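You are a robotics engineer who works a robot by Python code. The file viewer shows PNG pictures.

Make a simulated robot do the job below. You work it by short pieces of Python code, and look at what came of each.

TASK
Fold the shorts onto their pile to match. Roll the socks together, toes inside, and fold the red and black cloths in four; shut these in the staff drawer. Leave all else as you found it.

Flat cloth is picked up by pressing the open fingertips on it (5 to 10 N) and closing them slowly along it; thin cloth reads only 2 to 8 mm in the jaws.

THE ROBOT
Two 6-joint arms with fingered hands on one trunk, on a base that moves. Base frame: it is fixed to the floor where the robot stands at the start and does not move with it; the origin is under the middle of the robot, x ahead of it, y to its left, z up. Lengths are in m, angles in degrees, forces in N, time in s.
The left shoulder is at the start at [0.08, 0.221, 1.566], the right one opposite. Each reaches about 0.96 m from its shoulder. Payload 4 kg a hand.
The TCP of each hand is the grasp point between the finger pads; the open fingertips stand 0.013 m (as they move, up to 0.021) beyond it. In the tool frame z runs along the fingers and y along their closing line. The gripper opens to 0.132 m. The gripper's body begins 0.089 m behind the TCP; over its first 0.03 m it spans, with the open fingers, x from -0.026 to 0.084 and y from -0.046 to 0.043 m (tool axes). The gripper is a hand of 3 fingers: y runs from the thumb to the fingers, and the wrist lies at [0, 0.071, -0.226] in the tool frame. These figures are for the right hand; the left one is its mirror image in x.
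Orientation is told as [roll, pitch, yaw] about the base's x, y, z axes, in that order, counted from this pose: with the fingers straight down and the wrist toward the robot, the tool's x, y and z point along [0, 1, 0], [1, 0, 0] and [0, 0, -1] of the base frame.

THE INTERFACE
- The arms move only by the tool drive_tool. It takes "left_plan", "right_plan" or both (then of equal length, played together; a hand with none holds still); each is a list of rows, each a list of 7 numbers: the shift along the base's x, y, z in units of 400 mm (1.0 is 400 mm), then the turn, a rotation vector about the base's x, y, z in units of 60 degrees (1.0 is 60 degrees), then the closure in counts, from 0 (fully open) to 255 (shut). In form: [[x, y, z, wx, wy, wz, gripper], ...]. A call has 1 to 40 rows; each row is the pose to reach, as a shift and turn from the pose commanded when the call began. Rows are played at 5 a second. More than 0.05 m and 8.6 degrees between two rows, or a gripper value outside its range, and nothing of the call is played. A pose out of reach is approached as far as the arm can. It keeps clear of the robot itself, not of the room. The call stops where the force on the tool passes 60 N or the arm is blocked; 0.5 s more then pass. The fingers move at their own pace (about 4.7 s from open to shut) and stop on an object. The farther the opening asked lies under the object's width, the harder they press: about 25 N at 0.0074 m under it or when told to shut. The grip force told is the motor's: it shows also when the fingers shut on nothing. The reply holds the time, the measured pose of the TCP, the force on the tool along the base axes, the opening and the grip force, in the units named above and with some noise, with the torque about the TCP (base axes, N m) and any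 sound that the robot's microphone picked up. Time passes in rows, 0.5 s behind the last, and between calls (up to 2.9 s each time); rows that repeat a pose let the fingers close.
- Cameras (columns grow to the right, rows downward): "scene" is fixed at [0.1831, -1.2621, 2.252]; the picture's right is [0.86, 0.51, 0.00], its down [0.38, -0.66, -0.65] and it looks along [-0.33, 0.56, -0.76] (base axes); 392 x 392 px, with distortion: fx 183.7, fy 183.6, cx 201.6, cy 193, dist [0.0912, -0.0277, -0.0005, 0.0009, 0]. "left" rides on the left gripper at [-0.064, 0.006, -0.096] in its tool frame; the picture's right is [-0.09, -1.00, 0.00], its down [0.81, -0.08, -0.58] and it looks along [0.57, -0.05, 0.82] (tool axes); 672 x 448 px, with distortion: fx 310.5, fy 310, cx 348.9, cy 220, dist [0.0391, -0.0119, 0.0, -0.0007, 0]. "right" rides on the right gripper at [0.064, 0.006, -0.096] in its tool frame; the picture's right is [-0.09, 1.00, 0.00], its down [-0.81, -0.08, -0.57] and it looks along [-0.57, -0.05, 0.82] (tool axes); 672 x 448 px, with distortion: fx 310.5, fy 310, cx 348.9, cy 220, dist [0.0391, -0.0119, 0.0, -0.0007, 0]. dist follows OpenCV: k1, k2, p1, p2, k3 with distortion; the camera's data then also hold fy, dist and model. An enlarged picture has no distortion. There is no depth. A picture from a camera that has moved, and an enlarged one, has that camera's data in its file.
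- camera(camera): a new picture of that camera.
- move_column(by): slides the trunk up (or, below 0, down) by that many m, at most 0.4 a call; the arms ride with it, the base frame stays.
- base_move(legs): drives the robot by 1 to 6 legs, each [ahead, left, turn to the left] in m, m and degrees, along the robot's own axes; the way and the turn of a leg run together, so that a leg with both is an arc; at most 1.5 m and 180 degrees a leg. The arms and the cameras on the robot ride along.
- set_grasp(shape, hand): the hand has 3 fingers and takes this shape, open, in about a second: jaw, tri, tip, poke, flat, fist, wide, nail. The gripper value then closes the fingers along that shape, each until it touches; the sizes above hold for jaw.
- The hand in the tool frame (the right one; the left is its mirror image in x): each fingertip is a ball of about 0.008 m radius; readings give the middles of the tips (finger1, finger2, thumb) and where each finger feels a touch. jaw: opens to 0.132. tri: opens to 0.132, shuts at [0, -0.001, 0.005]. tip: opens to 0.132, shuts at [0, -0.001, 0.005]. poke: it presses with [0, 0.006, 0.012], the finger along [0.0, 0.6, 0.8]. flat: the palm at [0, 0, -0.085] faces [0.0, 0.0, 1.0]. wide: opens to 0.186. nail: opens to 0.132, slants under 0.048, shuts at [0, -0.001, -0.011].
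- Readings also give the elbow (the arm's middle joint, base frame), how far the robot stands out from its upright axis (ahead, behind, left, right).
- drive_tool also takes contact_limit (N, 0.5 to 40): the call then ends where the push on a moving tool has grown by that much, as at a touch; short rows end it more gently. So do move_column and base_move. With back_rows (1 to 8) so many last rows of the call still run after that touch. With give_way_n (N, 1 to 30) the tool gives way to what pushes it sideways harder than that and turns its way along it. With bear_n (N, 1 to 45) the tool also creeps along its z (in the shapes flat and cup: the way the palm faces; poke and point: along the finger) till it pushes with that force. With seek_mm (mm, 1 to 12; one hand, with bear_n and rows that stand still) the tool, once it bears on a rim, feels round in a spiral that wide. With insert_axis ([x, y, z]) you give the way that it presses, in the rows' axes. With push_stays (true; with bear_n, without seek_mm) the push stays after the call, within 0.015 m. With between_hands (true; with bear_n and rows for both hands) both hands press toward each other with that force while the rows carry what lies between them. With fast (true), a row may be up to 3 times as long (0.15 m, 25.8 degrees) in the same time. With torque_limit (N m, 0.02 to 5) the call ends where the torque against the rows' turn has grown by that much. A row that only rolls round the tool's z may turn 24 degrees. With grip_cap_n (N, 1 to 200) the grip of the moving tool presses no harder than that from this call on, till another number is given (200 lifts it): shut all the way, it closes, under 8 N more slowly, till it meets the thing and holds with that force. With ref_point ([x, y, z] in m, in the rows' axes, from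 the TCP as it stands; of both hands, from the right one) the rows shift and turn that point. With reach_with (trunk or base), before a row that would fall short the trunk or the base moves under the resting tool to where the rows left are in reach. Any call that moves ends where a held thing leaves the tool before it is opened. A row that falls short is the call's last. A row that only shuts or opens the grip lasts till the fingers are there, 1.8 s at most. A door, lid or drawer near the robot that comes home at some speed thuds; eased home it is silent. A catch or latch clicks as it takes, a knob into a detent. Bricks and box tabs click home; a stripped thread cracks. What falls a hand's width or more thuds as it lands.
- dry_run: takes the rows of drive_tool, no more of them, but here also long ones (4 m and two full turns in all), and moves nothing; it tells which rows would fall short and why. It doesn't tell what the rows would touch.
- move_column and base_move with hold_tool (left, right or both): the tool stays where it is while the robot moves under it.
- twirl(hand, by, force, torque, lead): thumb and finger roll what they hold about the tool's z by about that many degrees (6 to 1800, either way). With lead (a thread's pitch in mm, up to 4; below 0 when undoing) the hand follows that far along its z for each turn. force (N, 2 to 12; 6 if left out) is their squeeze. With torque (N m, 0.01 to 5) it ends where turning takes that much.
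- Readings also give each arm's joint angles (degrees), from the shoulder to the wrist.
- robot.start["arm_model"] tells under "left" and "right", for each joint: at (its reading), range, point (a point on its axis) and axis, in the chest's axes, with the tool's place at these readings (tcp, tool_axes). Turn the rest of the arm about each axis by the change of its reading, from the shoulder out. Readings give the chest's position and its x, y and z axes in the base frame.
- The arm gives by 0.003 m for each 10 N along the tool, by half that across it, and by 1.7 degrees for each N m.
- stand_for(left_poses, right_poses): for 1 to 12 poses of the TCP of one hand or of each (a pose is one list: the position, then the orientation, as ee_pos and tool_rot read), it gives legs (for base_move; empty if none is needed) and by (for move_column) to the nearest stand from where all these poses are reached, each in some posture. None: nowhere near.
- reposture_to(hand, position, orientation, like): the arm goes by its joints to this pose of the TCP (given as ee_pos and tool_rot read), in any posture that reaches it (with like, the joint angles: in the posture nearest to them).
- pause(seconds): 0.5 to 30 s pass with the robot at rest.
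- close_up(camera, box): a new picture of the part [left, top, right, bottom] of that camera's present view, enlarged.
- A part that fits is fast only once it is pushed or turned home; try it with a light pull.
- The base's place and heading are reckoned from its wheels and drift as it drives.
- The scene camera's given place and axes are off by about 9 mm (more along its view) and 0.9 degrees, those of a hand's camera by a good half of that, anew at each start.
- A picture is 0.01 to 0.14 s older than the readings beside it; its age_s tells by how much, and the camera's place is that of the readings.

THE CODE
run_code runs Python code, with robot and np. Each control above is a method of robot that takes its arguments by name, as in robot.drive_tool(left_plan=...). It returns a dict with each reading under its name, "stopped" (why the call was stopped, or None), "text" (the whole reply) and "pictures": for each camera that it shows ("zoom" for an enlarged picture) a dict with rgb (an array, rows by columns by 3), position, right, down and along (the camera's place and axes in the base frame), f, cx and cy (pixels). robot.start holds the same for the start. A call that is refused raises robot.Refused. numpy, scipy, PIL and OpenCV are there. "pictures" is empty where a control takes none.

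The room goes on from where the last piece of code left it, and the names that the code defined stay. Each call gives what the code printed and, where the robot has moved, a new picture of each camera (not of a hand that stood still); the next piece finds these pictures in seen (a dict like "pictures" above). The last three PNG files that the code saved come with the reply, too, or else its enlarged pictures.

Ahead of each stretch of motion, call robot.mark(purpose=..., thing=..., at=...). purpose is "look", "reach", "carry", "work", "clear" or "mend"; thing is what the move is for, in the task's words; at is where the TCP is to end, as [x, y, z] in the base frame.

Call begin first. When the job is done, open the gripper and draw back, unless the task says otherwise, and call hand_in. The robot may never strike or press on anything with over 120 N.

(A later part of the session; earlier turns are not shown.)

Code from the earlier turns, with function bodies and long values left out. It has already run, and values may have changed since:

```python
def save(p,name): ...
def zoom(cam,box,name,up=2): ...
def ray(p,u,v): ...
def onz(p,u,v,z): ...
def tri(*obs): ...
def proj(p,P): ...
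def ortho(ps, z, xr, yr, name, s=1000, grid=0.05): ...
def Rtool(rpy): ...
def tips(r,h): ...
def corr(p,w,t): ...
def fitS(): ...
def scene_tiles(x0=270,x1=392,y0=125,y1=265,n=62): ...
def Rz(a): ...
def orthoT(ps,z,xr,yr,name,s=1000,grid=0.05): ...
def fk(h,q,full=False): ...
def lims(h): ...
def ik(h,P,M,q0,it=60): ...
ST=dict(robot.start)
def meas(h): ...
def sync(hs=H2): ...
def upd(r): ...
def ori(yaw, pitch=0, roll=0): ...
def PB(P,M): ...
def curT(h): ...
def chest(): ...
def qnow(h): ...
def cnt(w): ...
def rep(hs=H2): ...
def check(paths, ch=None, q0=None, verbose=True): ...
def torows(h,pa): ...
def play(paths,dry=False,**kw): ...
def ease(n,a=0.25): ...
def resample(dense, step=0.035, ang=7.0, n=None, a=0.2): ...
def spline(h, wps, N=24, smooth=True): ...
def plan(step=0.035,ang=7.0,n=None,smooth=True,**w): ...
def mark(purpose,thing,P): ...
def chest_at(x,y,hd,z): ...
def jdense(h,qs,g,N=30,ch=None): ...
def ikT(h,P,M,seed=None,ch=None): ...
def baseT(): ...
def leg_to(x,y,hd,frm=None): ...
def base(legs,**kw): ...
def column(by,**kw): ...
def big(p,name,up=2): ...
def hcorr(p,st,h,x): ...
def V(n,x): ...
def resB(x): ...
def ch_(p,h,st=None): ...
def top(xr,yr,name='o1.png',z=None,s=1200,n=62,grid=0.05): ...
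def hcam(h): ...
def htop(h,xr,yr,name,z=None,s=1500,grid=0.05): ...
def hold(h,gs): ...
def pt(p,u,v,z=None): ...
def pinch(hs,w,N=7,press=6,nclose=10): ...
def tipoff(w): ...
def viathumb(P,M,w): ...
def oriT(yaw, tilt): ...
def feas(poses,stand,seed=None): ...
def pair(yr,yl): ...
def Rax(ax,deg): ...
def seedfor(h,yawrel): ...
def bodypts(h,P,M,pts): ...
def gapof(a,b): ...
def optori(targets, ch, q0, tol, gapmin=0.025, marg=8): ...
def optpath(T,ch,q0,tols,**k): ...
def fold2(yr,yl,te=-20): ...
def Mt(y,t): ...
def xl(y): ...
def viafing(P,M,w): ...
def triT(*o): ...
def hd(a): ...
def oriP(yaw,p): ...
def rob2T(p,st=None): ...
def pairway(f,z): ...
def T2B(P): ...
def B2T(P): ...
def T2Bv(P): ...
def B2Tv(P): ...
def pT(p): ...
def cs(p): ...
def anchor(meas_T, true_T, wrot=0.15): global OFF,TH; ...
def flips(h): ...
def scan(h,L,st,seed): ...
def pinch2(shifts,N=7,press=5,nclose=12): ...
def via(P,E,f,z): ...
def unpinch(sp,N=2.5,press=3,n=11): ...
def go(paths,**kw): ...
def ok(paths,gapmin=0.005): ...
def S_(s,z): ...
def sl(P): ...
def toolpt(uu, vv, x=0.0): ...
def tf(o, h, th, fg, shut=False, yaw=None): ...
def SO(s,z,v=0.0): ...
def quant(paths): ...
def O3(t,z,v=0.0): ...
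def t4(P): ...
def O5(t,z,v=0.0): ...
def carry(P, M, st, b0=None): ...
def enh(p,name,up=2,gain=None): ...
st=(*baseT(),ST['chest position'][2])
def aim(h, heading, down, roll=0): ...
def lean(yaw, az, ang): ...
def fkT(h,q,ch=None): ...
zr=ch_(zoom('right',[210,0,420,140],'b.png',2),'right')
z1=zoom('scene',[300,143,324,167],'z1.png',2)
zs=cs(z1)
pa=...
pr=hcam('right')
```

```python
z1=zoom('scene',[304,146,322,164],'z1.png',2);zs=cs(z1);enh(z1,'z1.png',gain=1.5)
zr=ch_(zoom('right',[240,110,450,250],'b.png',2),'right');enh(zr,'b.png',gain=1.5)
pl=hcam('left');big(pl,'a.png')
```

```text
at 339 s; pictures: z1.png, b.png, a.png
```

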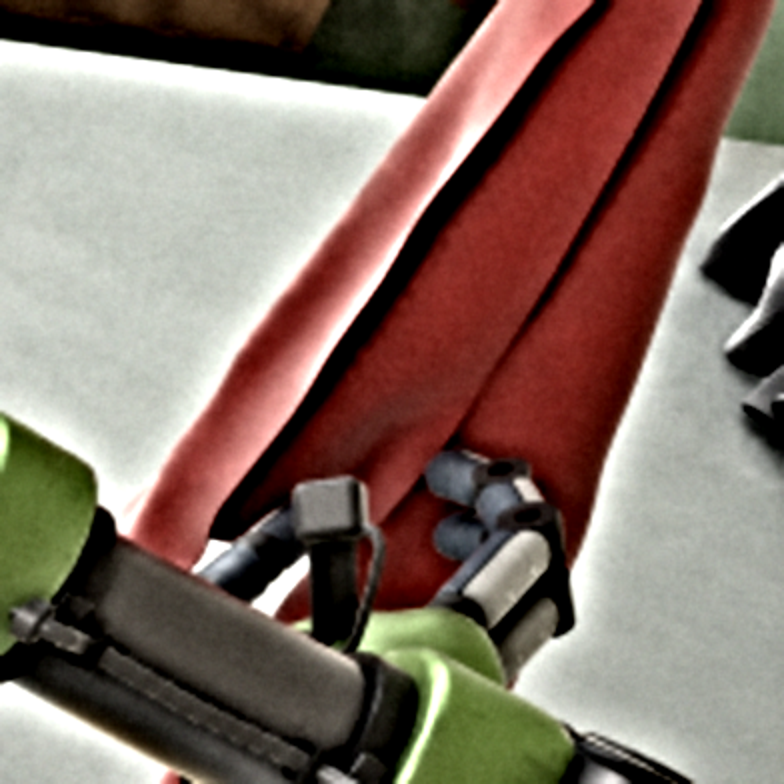

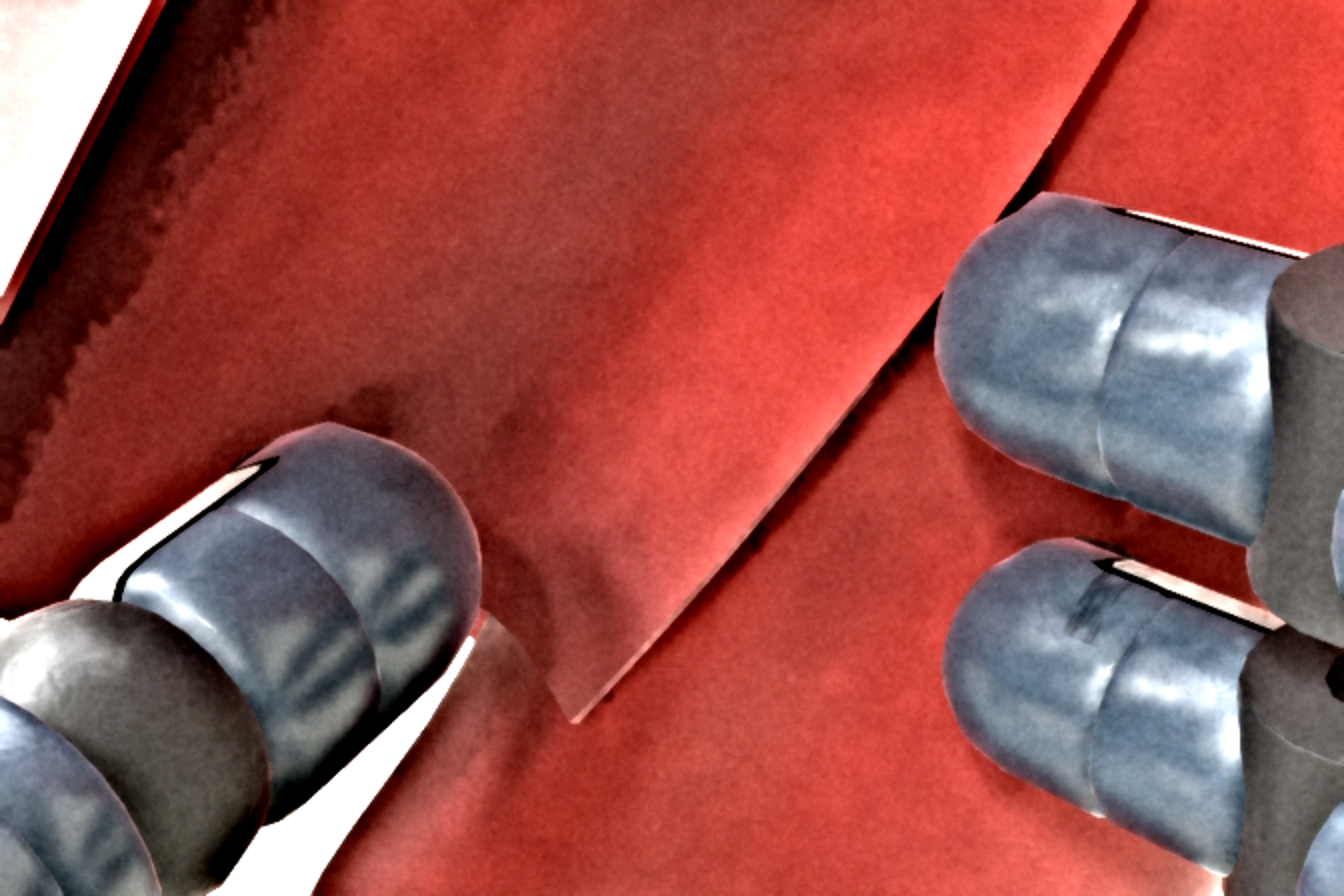

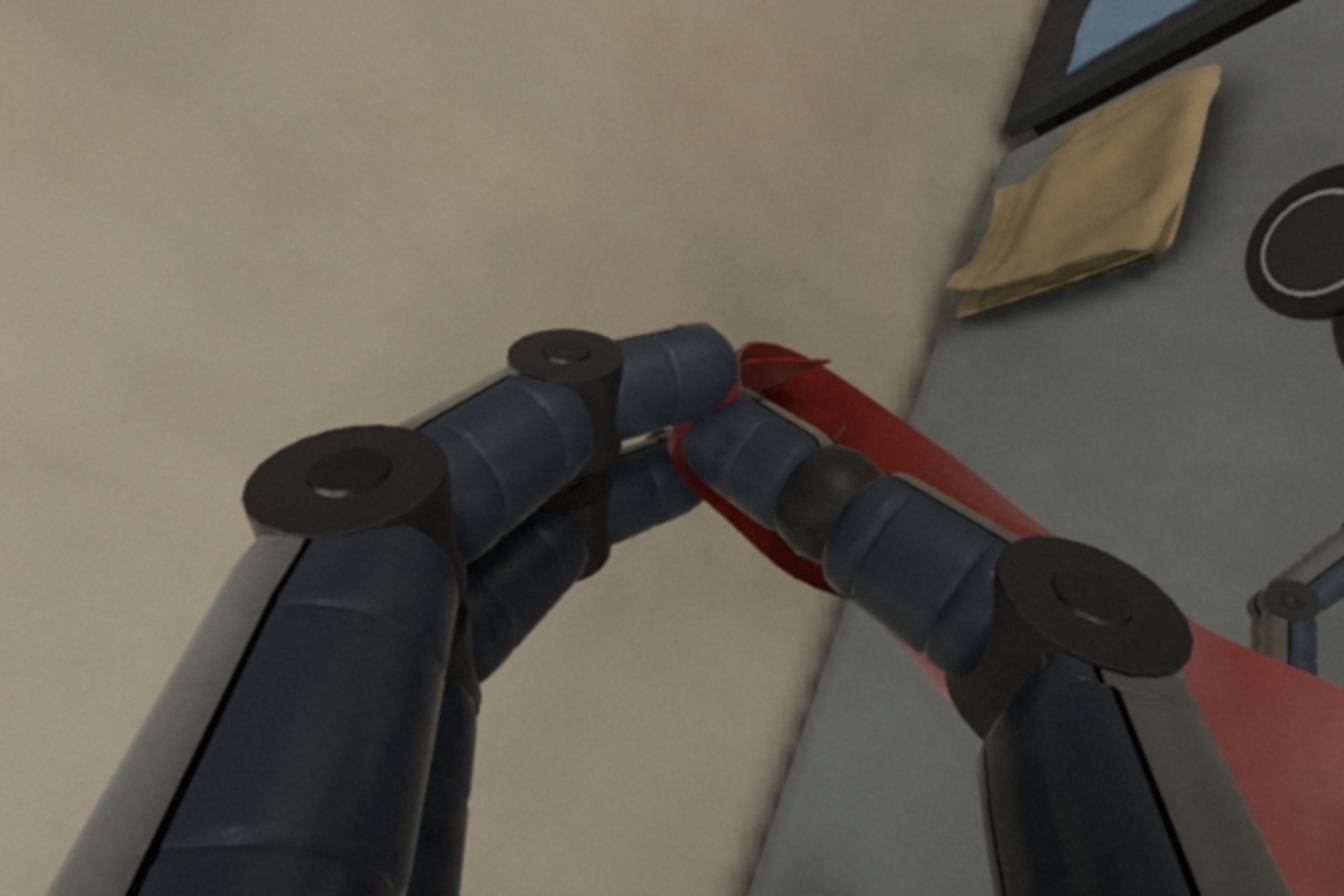

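```python
P,M=curT('right')
for zz in (0.99,0.996,1.002,1.008):
    Q=pt(zr,575,722,zz);print(zz,Q,(M.T@(Q-P)).round(4))
print(triT((zs,378,530),(zr,680,610)),triT((zs,213,537),(zr,0,612)))
print('K2',[pt(pr,412/2,455/2,zz) for zz in (0.971,0.975)])
print('bottom',[pt(pr,500/2,845/2,zz) for zz in (0.81,0.82)])
```

```text
0.99 [0.5911 0.5385 0.99  ] [-0.0182 -0.0119  0.0065]
0.996 [0.5874 0.5313 0.996 ] [-0.0124 -0.0107 -0.0017]
1.002 [0.5837 0.5241 1.002 ] [-0.0067 -0.0095 -0.0099]
1.008 [0.5801 0.5169 1.008 ] [-0.0009 -0.0083 -0.018 ]
(array([0.5909, 0.533 , 1.0081]), [0.0023, 0.0023]) (array([0.5522, 0.5475, 0.9858]), [0.0027, 0.0027])
K2 [array([0.5423, 0.5429, 0.971 ]), array([0.5422, 0.5388, 0.975 ])]
bottom [array([0.5982, 0.5161, 0.81  ]), array([0.596 , 0.5131, 0.82  ])]
at 339 s; pictures: none, as the robot has not moved
```

```python
P,M=curT('right');M2=aim('right',80,3,-30)
F=P+M@np.array([0,tipoff(0.0266),0.005])+np.array([0.001,0.004,0.003])
pa=plan(right=[(viafing(F,M2,0.05),M2,cnt(0.05))],step=0.004,ang=2);pa=quant(pa);check(pa);go(pa)
rep(['right']);print([B2T(t).round(4) for t in tips(ST,'right')])
zr=ch_(zoom('right',[220,100,460,260],'b.png',2),'right');enh(zr,'b.png',gain=1.5)
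z1=zoom('scene',[304,146,322,164],'z1.png',2);zs=cs(z1)
```

```text
right n 4 maxerr 0.0001 bad [] margin [102.  87.  44. 105.   7. 117.] maxdq 1 wall 0.663 low 0.971 qend [   4.   22.   46.   57. -108.  -55.]
t 340.2 stopped: None base [-0.0964, 0.5656, 15.7] chest z 1.5503
  right T [0.5816 0.537  1.0096] rot [86.6, -29.5, 7.0] F [-0.8, 0.1, -0.8] open 0.0484 gf 0.0 q [   4.2   21.4   47.6   57.8 -108.6  -54. ]
[array([0.6053, 0.5397, 1.0356]), array([0.6171, 0.5373, 1.015 ]), array([0.5534, 0.5454, 0.9924])]
at 340 s; pictures: scene, right, b.png, z1.png
```

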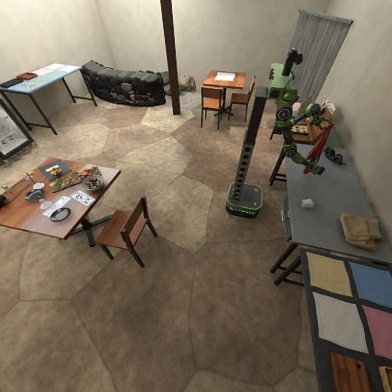

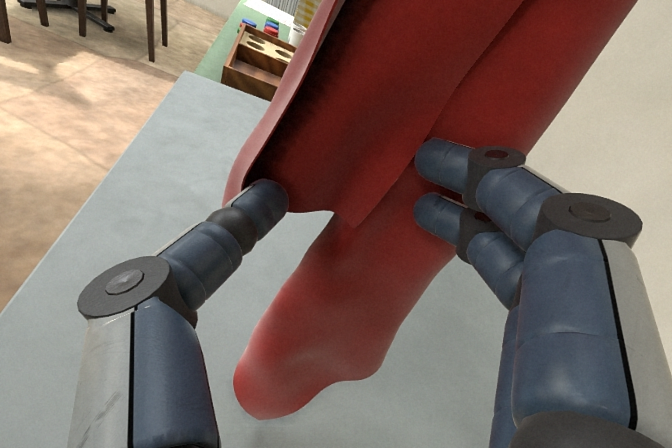

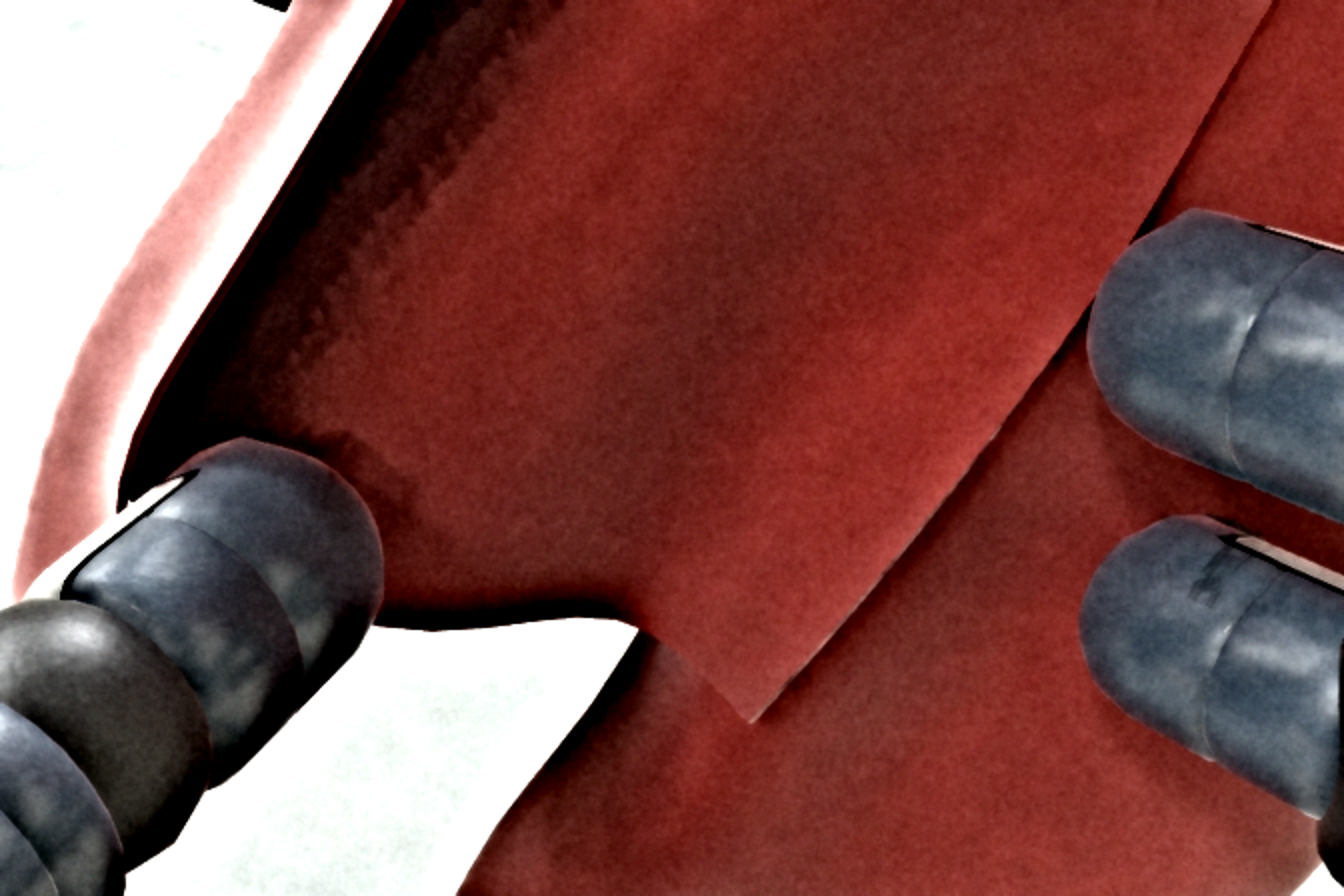

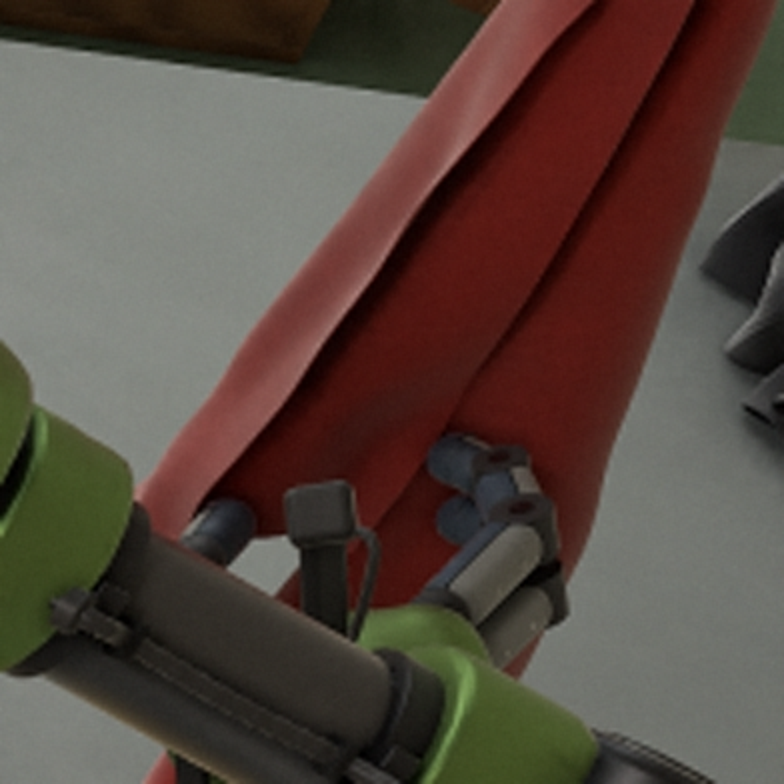

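```python
q0=qnow('left');PL=curT('left')[0]
for az in (-48,-55,-62,-70):
    print(az,[(y,an,scan('left',[(PL,lean(-14+(y+14)*f,-48+(az+48)*f,88+(an-88)*f)) for f in (0.3,0.6,1)],st,q0)[-1]) for y in (-40,-55) for an in (80,88,96)])
for zz in (0.996,): print(pt(zr,755,722,zz),pt(zr,620,620,zz-0.003),pt(zr,440,630,zz-0.01))
```

```text
-48 [(-40, 80, 2), (-40, 88, 13), (-40, 96, 14), (-55, 80, 5), (-55, 88, 11), (-55, 96, 12)]
-55 [(-40, 80, -4), (-40, 88, 8), (-40, 96, 18), (-55, 80, 2), (-55, 88, 12), (-55, 96, 16)]
-62 [(-40, 80, -24), (-40, 88, 3), (-40, 96, 12), (-55, 80, -9), (-55, 88, 7), (-55, 96, 16)]
-70 [(-40, 80, -50), (-40, 88, -10), (-40, 96, 4), (-55, 80, -36), (-55, 88, 1), (-55, 96, 8)]
[0.5885 0.533  0.996 ] [0.5801 0.5452 0.993 ] [0.5678 0.5475 0.986 ]
at 340 s; pictures: none, as the robot has not moved
```

```python
mark('mend','red cloth (second corner)',[0.575,0.48,1.02])
pa=plan(left=[([0.592,0.578,1.345],lean(-24,-51,89),255),([0.607,0.588,1.345],lean(-62,-62,92),255)],right=[([0.580,0.500,1.013],aim('right',76,3,-30),None),([0.575,0.475,1.02],aim('right',67,3,-30),None)],step=0.012,ang=4.5);check(pa);go(pa)
rep()
pr=hcam('right');big(pr,'b.png')
```

```text
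left n 12 maxerr 0.0001 bad [] margin [105.  74.  17. 110.  11. 133.] maxdq 5 wall 0.621 low 1.119 qend [   1.   11.  124.   46. -101.  -39.]
right n 12 maxerr 0.0001 bad [] margin [ 94.  77.  45. 103.   5. 117.] maxdq 2 wall 0.661 low 0.972 qend [  13.   11.   64.   61. -108.  -46.]
 arm gap 0.239
t 343.2 stopped: None base [-0.0964, 0.5656, 15.7] chest z 1.5503
  left T [0.606  0.5873 1.3455] rot [-176.9, -88.2, 130.2] F [2.1, -0.8, 1.2] open 0.0056 gf 25.3 q [   0.9   11.   125.2   45.7 -101.5  -39. ]
  right T [0.5743 0.4748 1.02  ] rot [86.4, -30.1, -5.8] F [-0.6, 0.6, -0.8] open 0.0488 gf 0.1 q [  12.9   10.4   65.6   61.4 -108.3  -45.9]
at 343 s; pictures: scene, right, left, b.png
```

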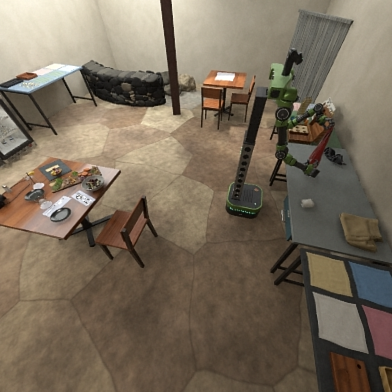

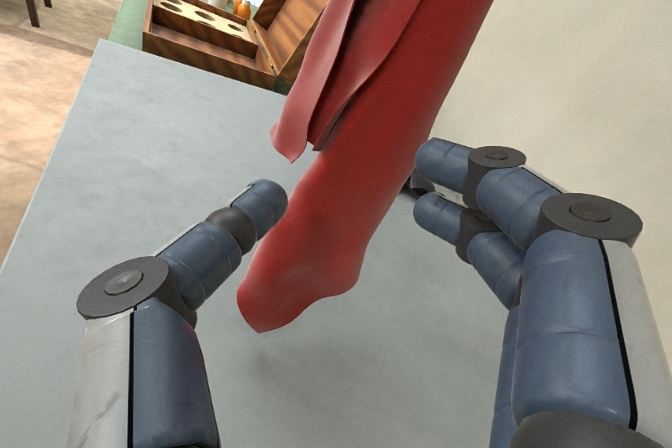

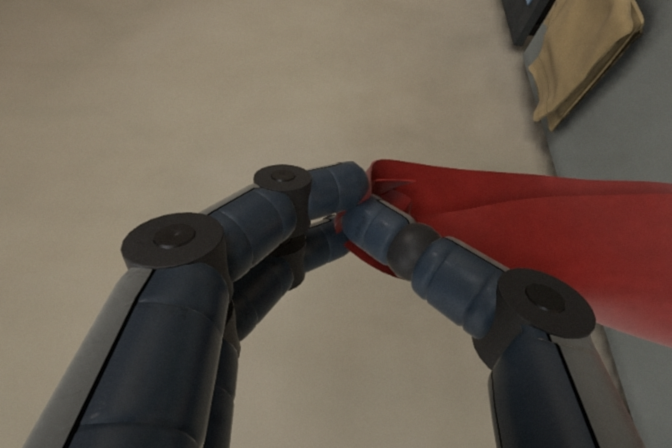

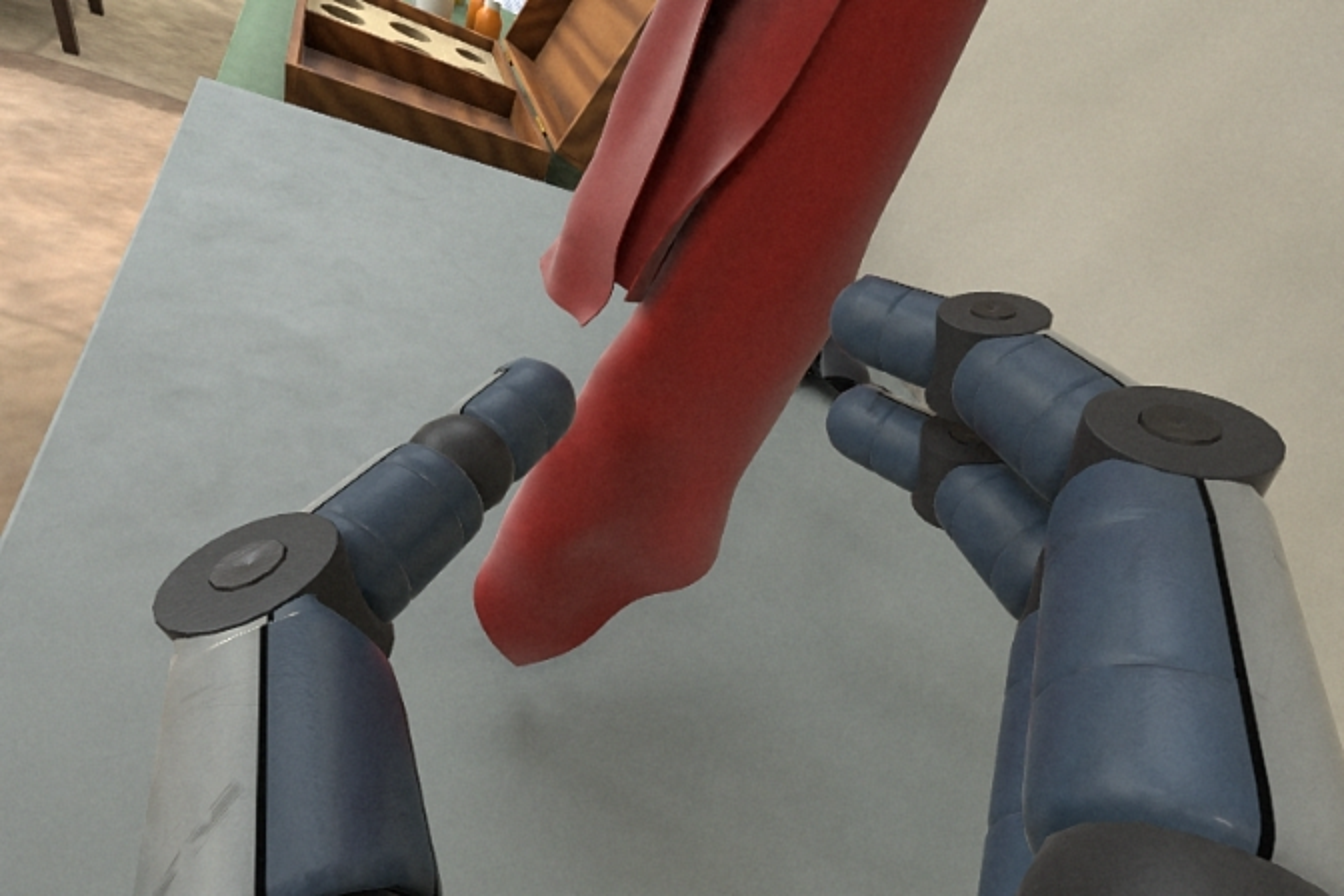

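```python
pr=hcam('right');big(pr,'b.png')
z1=zoom('scene',[300,143,324,167],'z1.png',2);zs=cs(z1)
```

```text
at 344 s; pictures: b.png, z1.png
```

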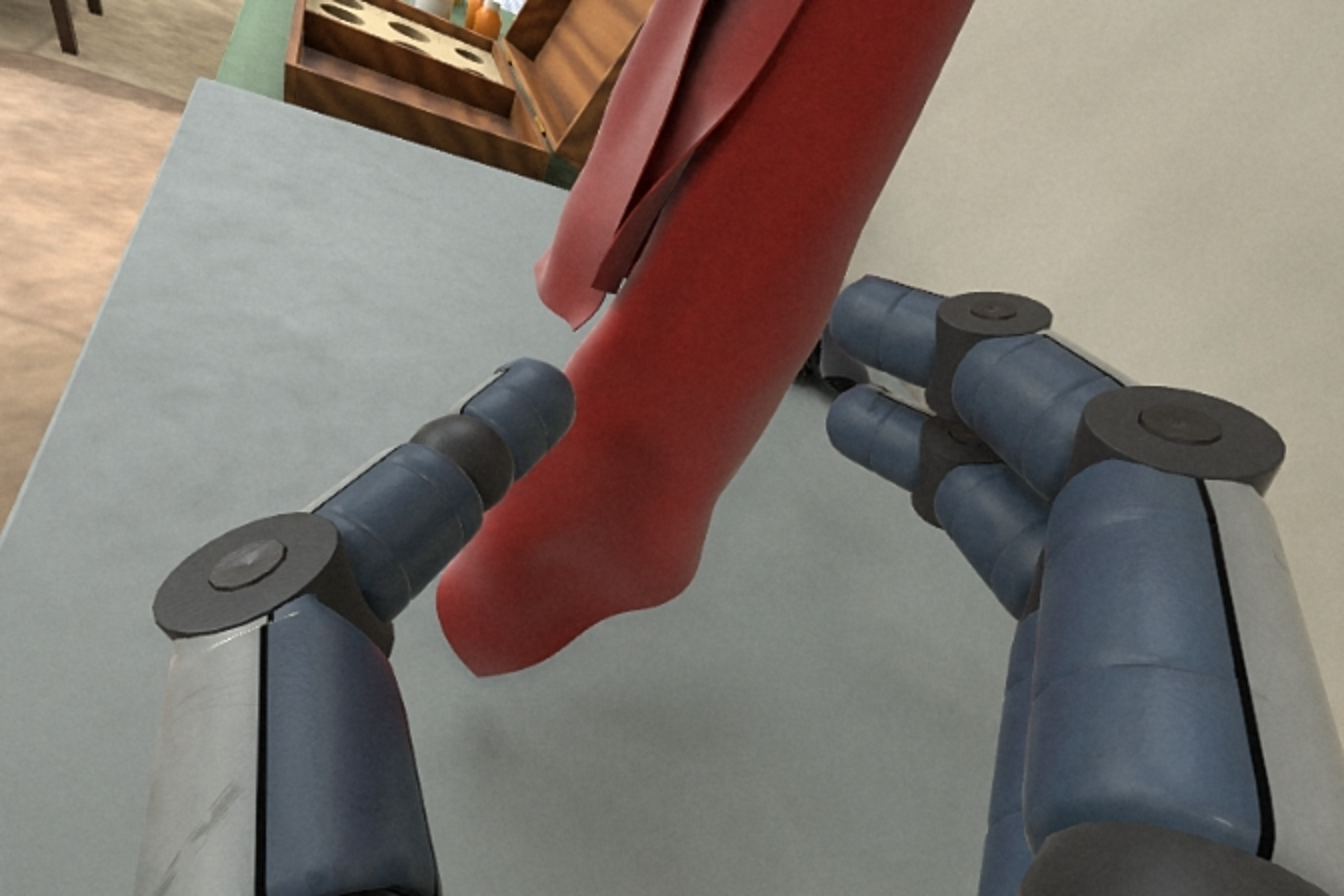

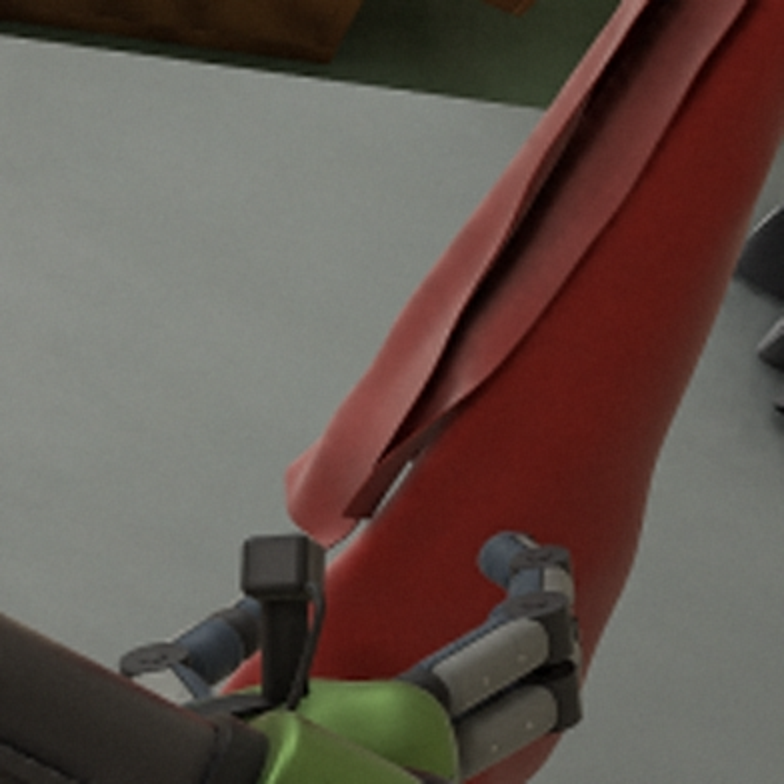

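```python
pr=hcam('right');pr1=pr
zr1=ch_(zoom('right',[255,60,385,180],'b.png',2),'right');enh(zr1,'b.png',gain=1.5)
for zz in (0.99,1.0,1.01): print(zz,pt(pr,592/2,287/2,zz),pt(pr,613/2,293/2,zz),pt(zs,343,517,zz),'K2',pt(pr,574/2,330/2,zz-0.025))
print(triT((zs,343,517),(pr,592/2,287/2)))
```

```text
0.99 [0.582  0.5607 0.99  ] [0.589  0.5598 0.99  ] [0.5828 0.5649 0.99  ] K2 [0.5868 0.5735 0.965 ]
1.0 [0.5741 0.542  1.    ] [0.5803 0.5412 1.    ] [0.577  0.5505 1.    ] K2 [0.5801 0.5577 0.975 ]
1.01 [0.5662 0.5234 1.01  ] [0.5716 0.5227 1.01  ] [0.5711 0.536  1.01  ] K2 [0.5735 0.542  0.985 ]
(array([0.5883, 0.5769, 0.9815]), [0.0005, 0.0005])
at 344 s; pictures: b.png
```

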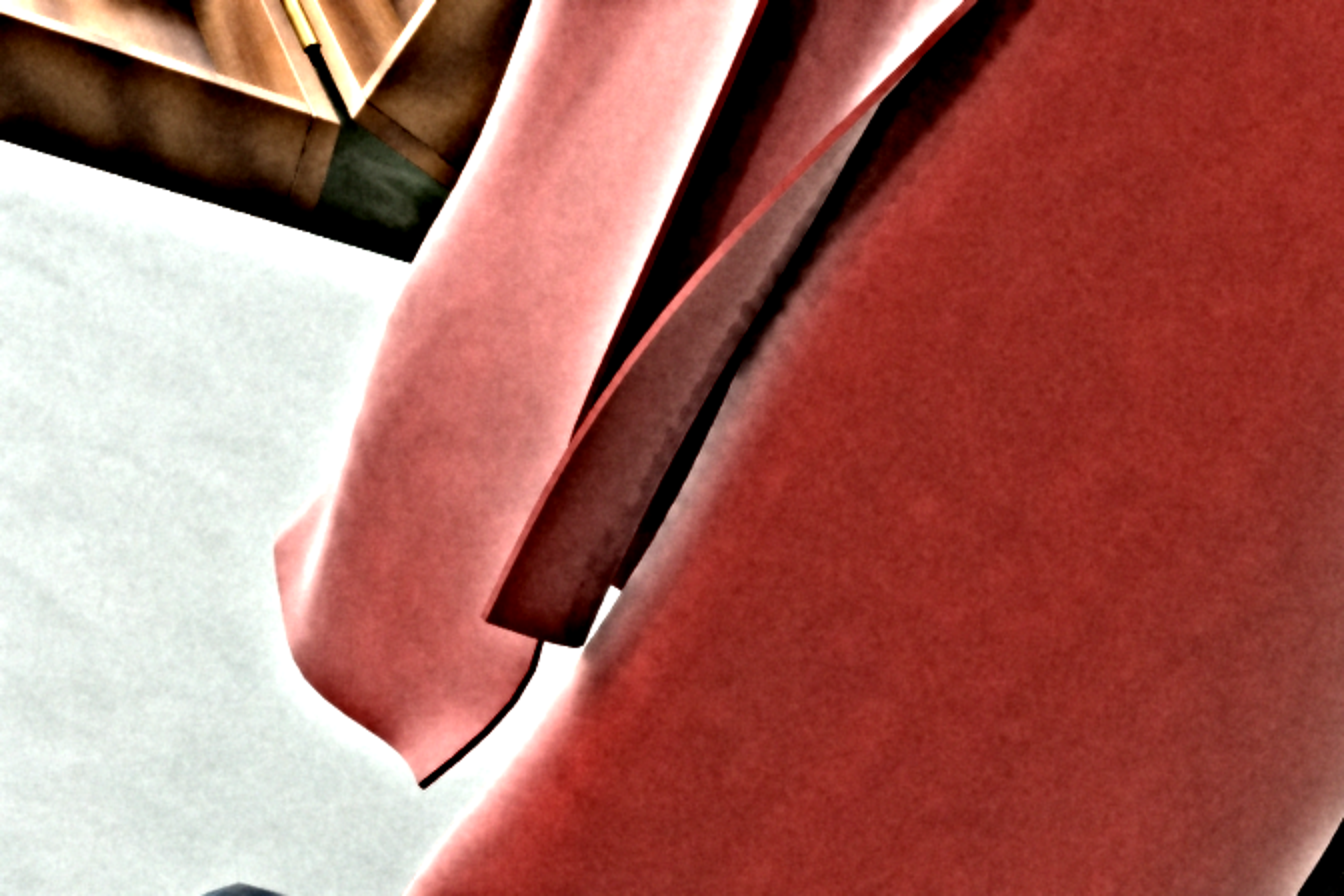

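```python
mark('reach','red cloth (second corner)',[0.577,0.55,1.016])
pa=quant(plan(right=[([0.560,0.508,1.018],aim('right',62,3,-12),cnt(0.032))],step=0.012,ang=5));check(pa);go(pa)
rep(['right']);pr=hcam('right');big(pr,'b.png')
```

```text
right n 5 maxerr 0.0000 bad [] margin [ 95.  73.  63.  90.   7. 129.] maxdq 4 wall 0.616 low 0.981 qend [   9.    7.   66.   74. -106.  -29.]
t 345.4 stopped: None base [-0.0964, 0.5656, 15.7] chest z 1.5503
  right T [0.5583 0.5072 1.0179] rot [87.0, -11.7, -11.9] F [-0.5, 0.0, -0.4] open 0.0311 gf 0.0 q [   9.4    6.1   66.8   73.8 -106.8  -28.5]
at 345 s; pictures: scene, right, b.png
```

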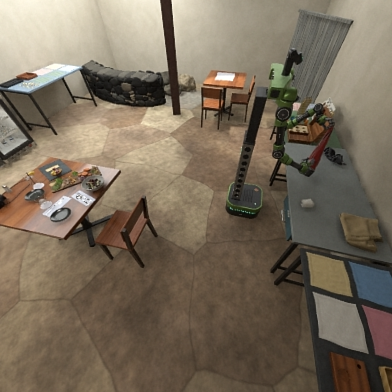

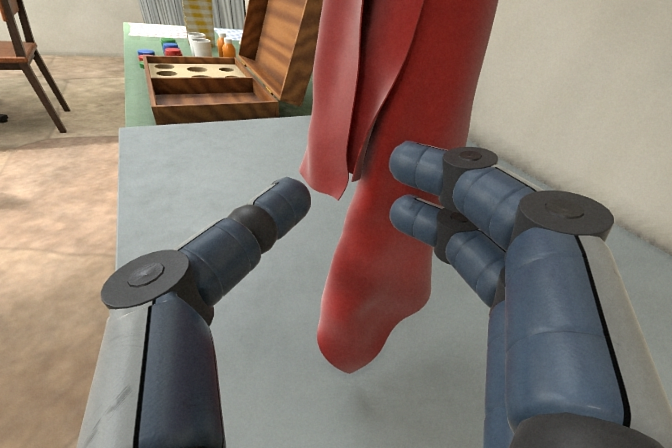

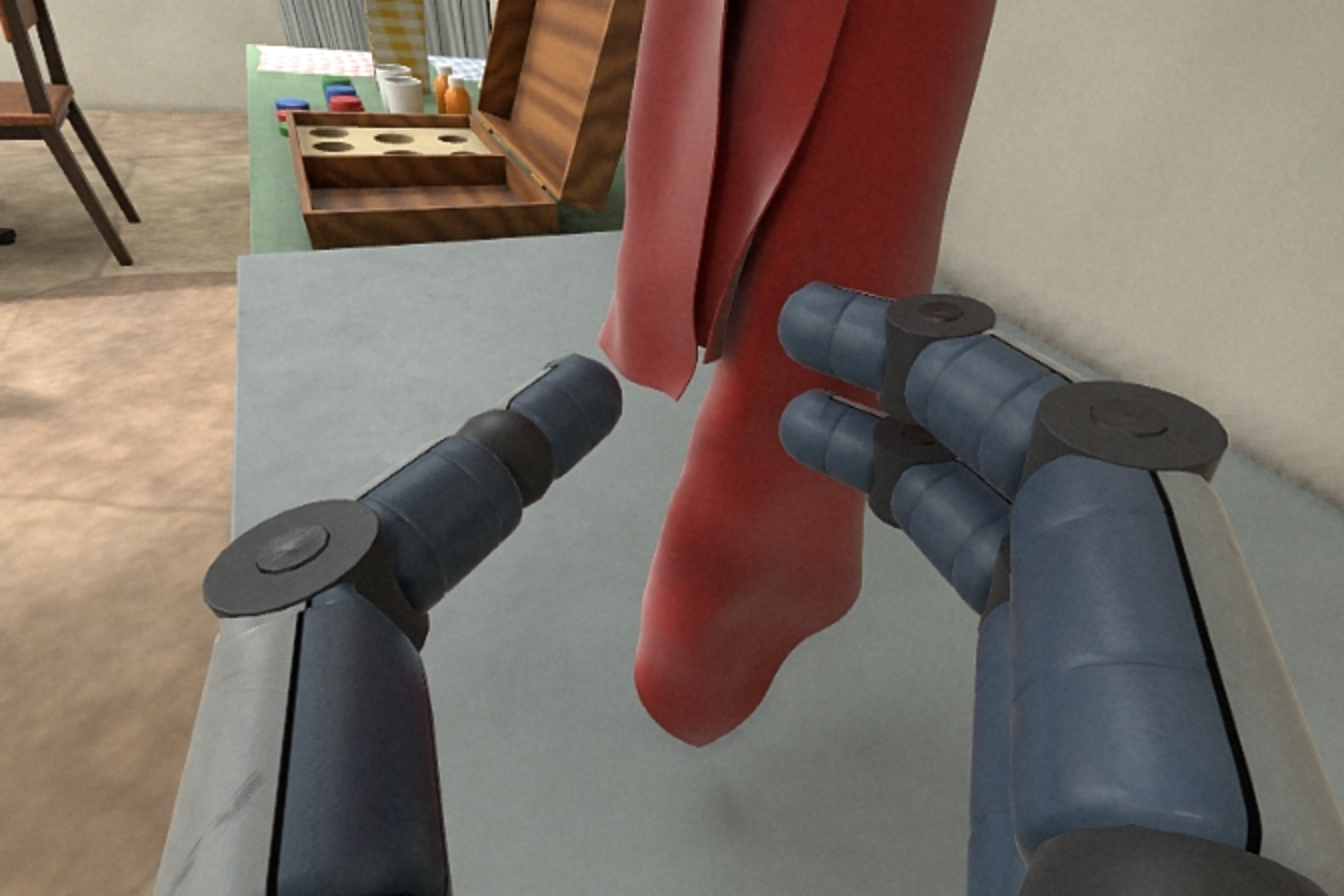

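```python
zr2=ch_(zoom('right',[300,100,420,220],'b.png',2),'right');enh(zr2,'b.png',gain=1.5)
P,M=curT('right')
for n,(a,b) in {'K4':((592,287),(705,362)),'K2':((574,330),(677,401)),'bottom':((478,677),(700,747))}.items():
    X,e=triT((pr1,a[0]/2,a[1]/2),(pr,b[0]/2,b[1]/2));print(n,X,e,(M.T@(X-P)).round(4))
```

```text
K4 [0.5659 0.5208 1.0126] [0.0015, 0.0015] [-0.0044 -0.0018  0.0143]
K2 [0.5795 0.5549 0.9773] [0.0007, 0.0007] [-0.0362 -0.0126  0.0526]
bottom [0.5722 0.5027 0.8606] [0.0043, 0.0043] [-0.1565 -0.0197  0.0093]
at 346 s; pictures: b.png
```

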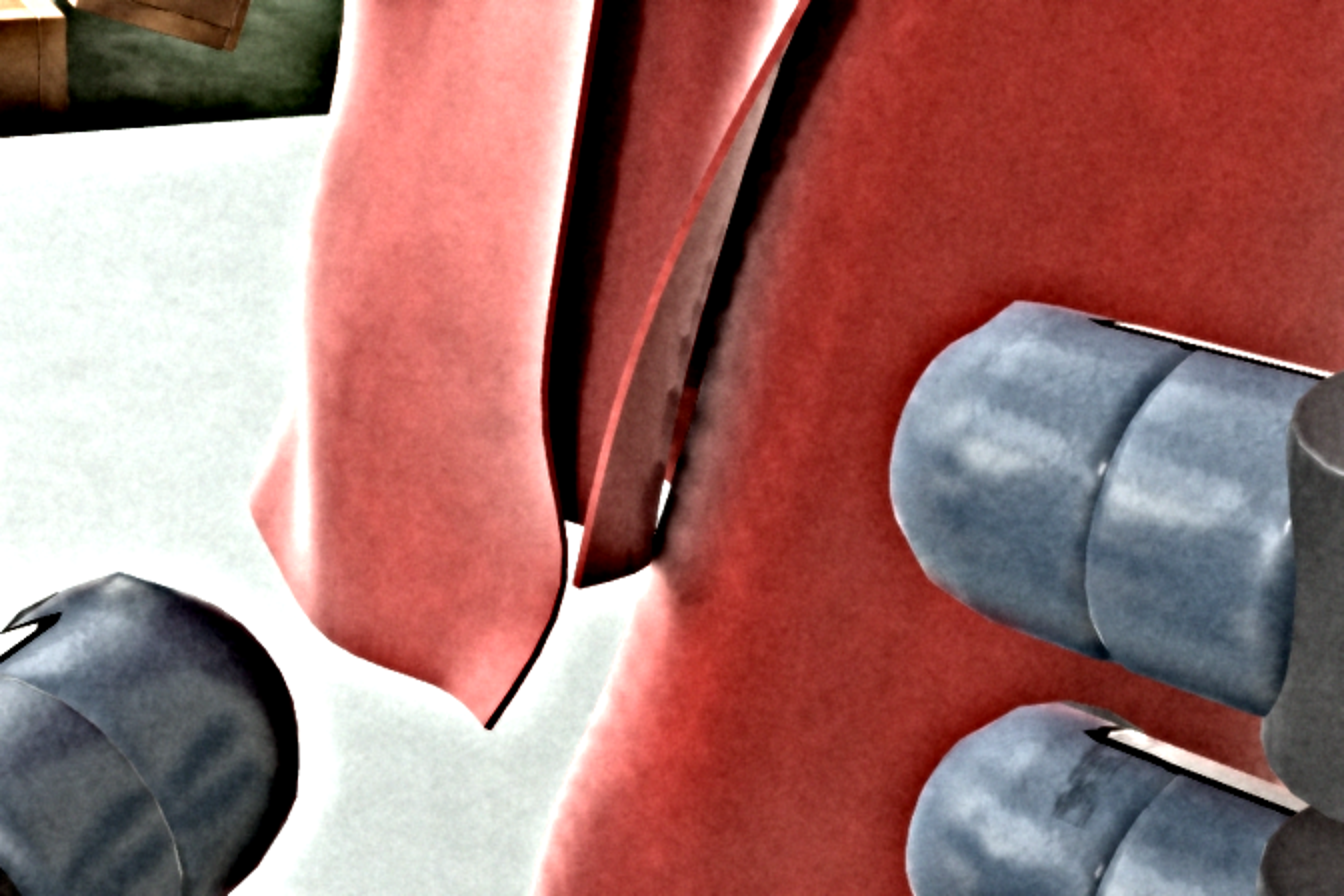

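```python
pa=plan(right=[([0.573,0.544,1.022],aim('right',63,3,-10),None)],step=0.01,ang=5);check(pa);go(pa)
rep(['right']);zr3=ch_(zoom('right',[260,110,440,270],'b.png',2),'right');enh(zr3,'b.png',gain=1.5)
```

```text
right n 5 maxerr 0.0001 bad [] margin [ 99.  73.  61.  88.   9. 144.] maxdq 1 wall 0.618 low 0.982 qend [   4.    9.   63.   76. -103.  -26.]
t 347.5 stopped: None base [-0.0964, 0.5656, 15.7] chest z 1.5503
  right T [0.572  0.5435 1.0222] rot [86.8, -10.0, -11.3] F [-0.9, -0.2, -0.5] open 0.0319 gf 0.0 q [   4.1    8.    64.9   76.4 -103.   -25.7]
at 348 s; pictures: scene, right, b.png
```

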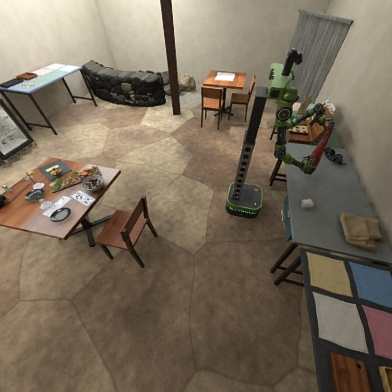

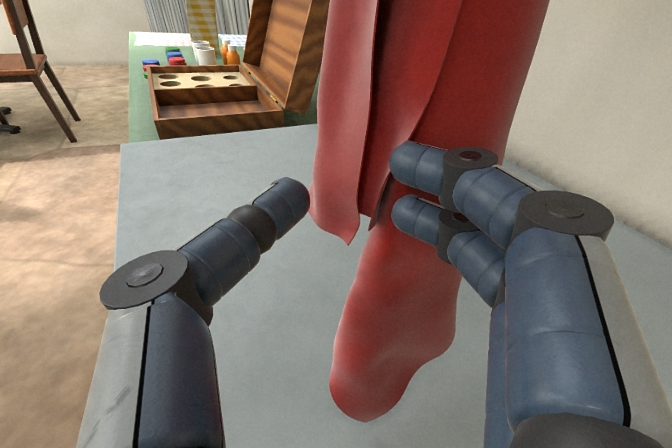

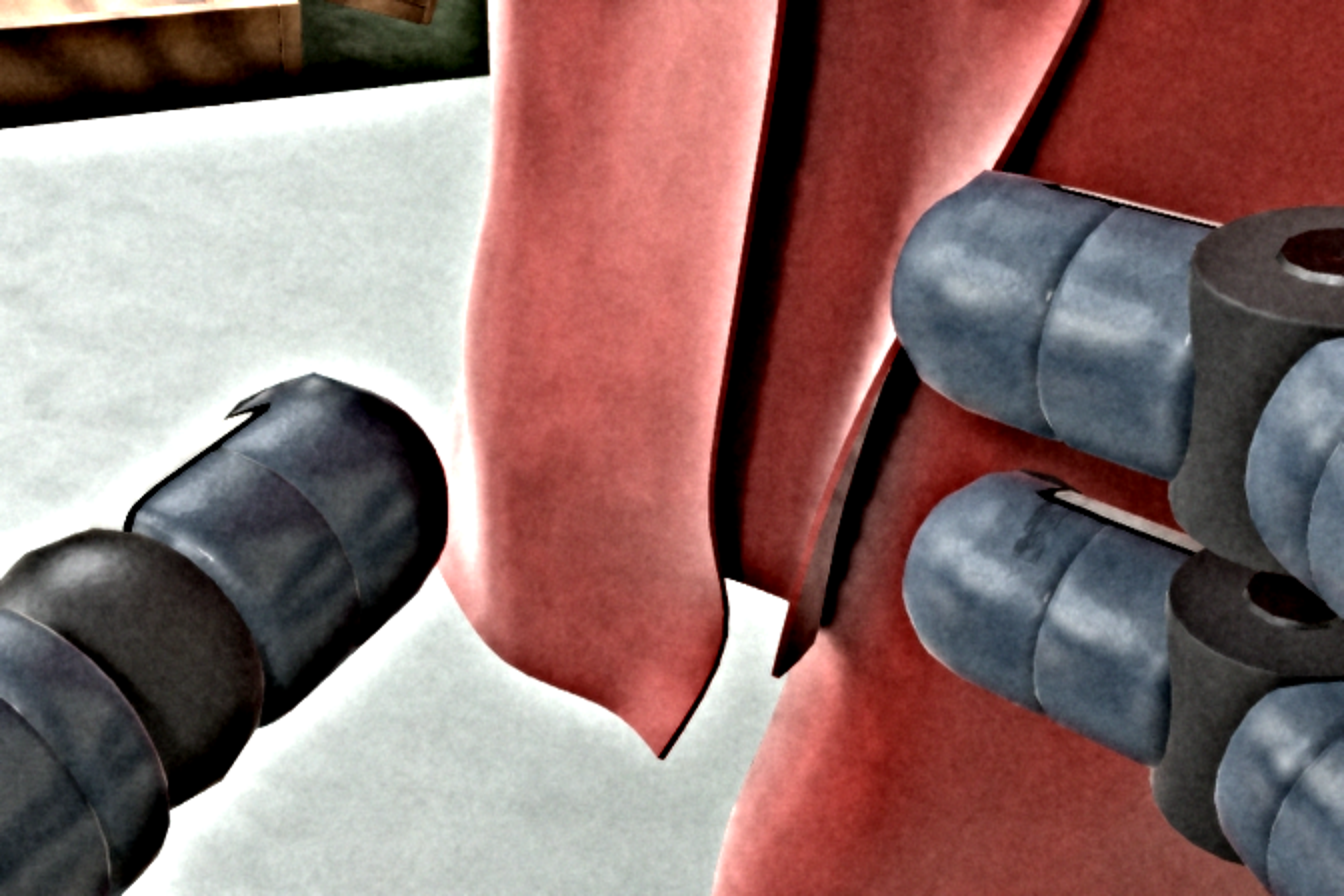

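```python
zr3=ch_(zoom('right',[260,110,440,270],'b.png',2),'right');enh(zr3,'b.png',gain=1.5)
P,M=curT('right')
for n,(a,b) in {'K4':((578,586),(777,677)),'K2':((488,728),(662,758))}.items():
    X,e=triT((zr2,*a),(zr3,*b));print(n,X,e,(M.T@(X-P)).round(4))
z1=zoom('scene',[304,146,322,164],'z1.png',2)
```

```text
K4 [0.5779 0.54   1.0028] [0.0024, 0.0024] [-0.02    0.0027 -0.0003]
K2 [0.5813 0.5594 0.9771] [0.0012, 0.0012] [-0.0433 -0.0072  0.0198]
at 348 s; pictures: b.png, z1.png
```

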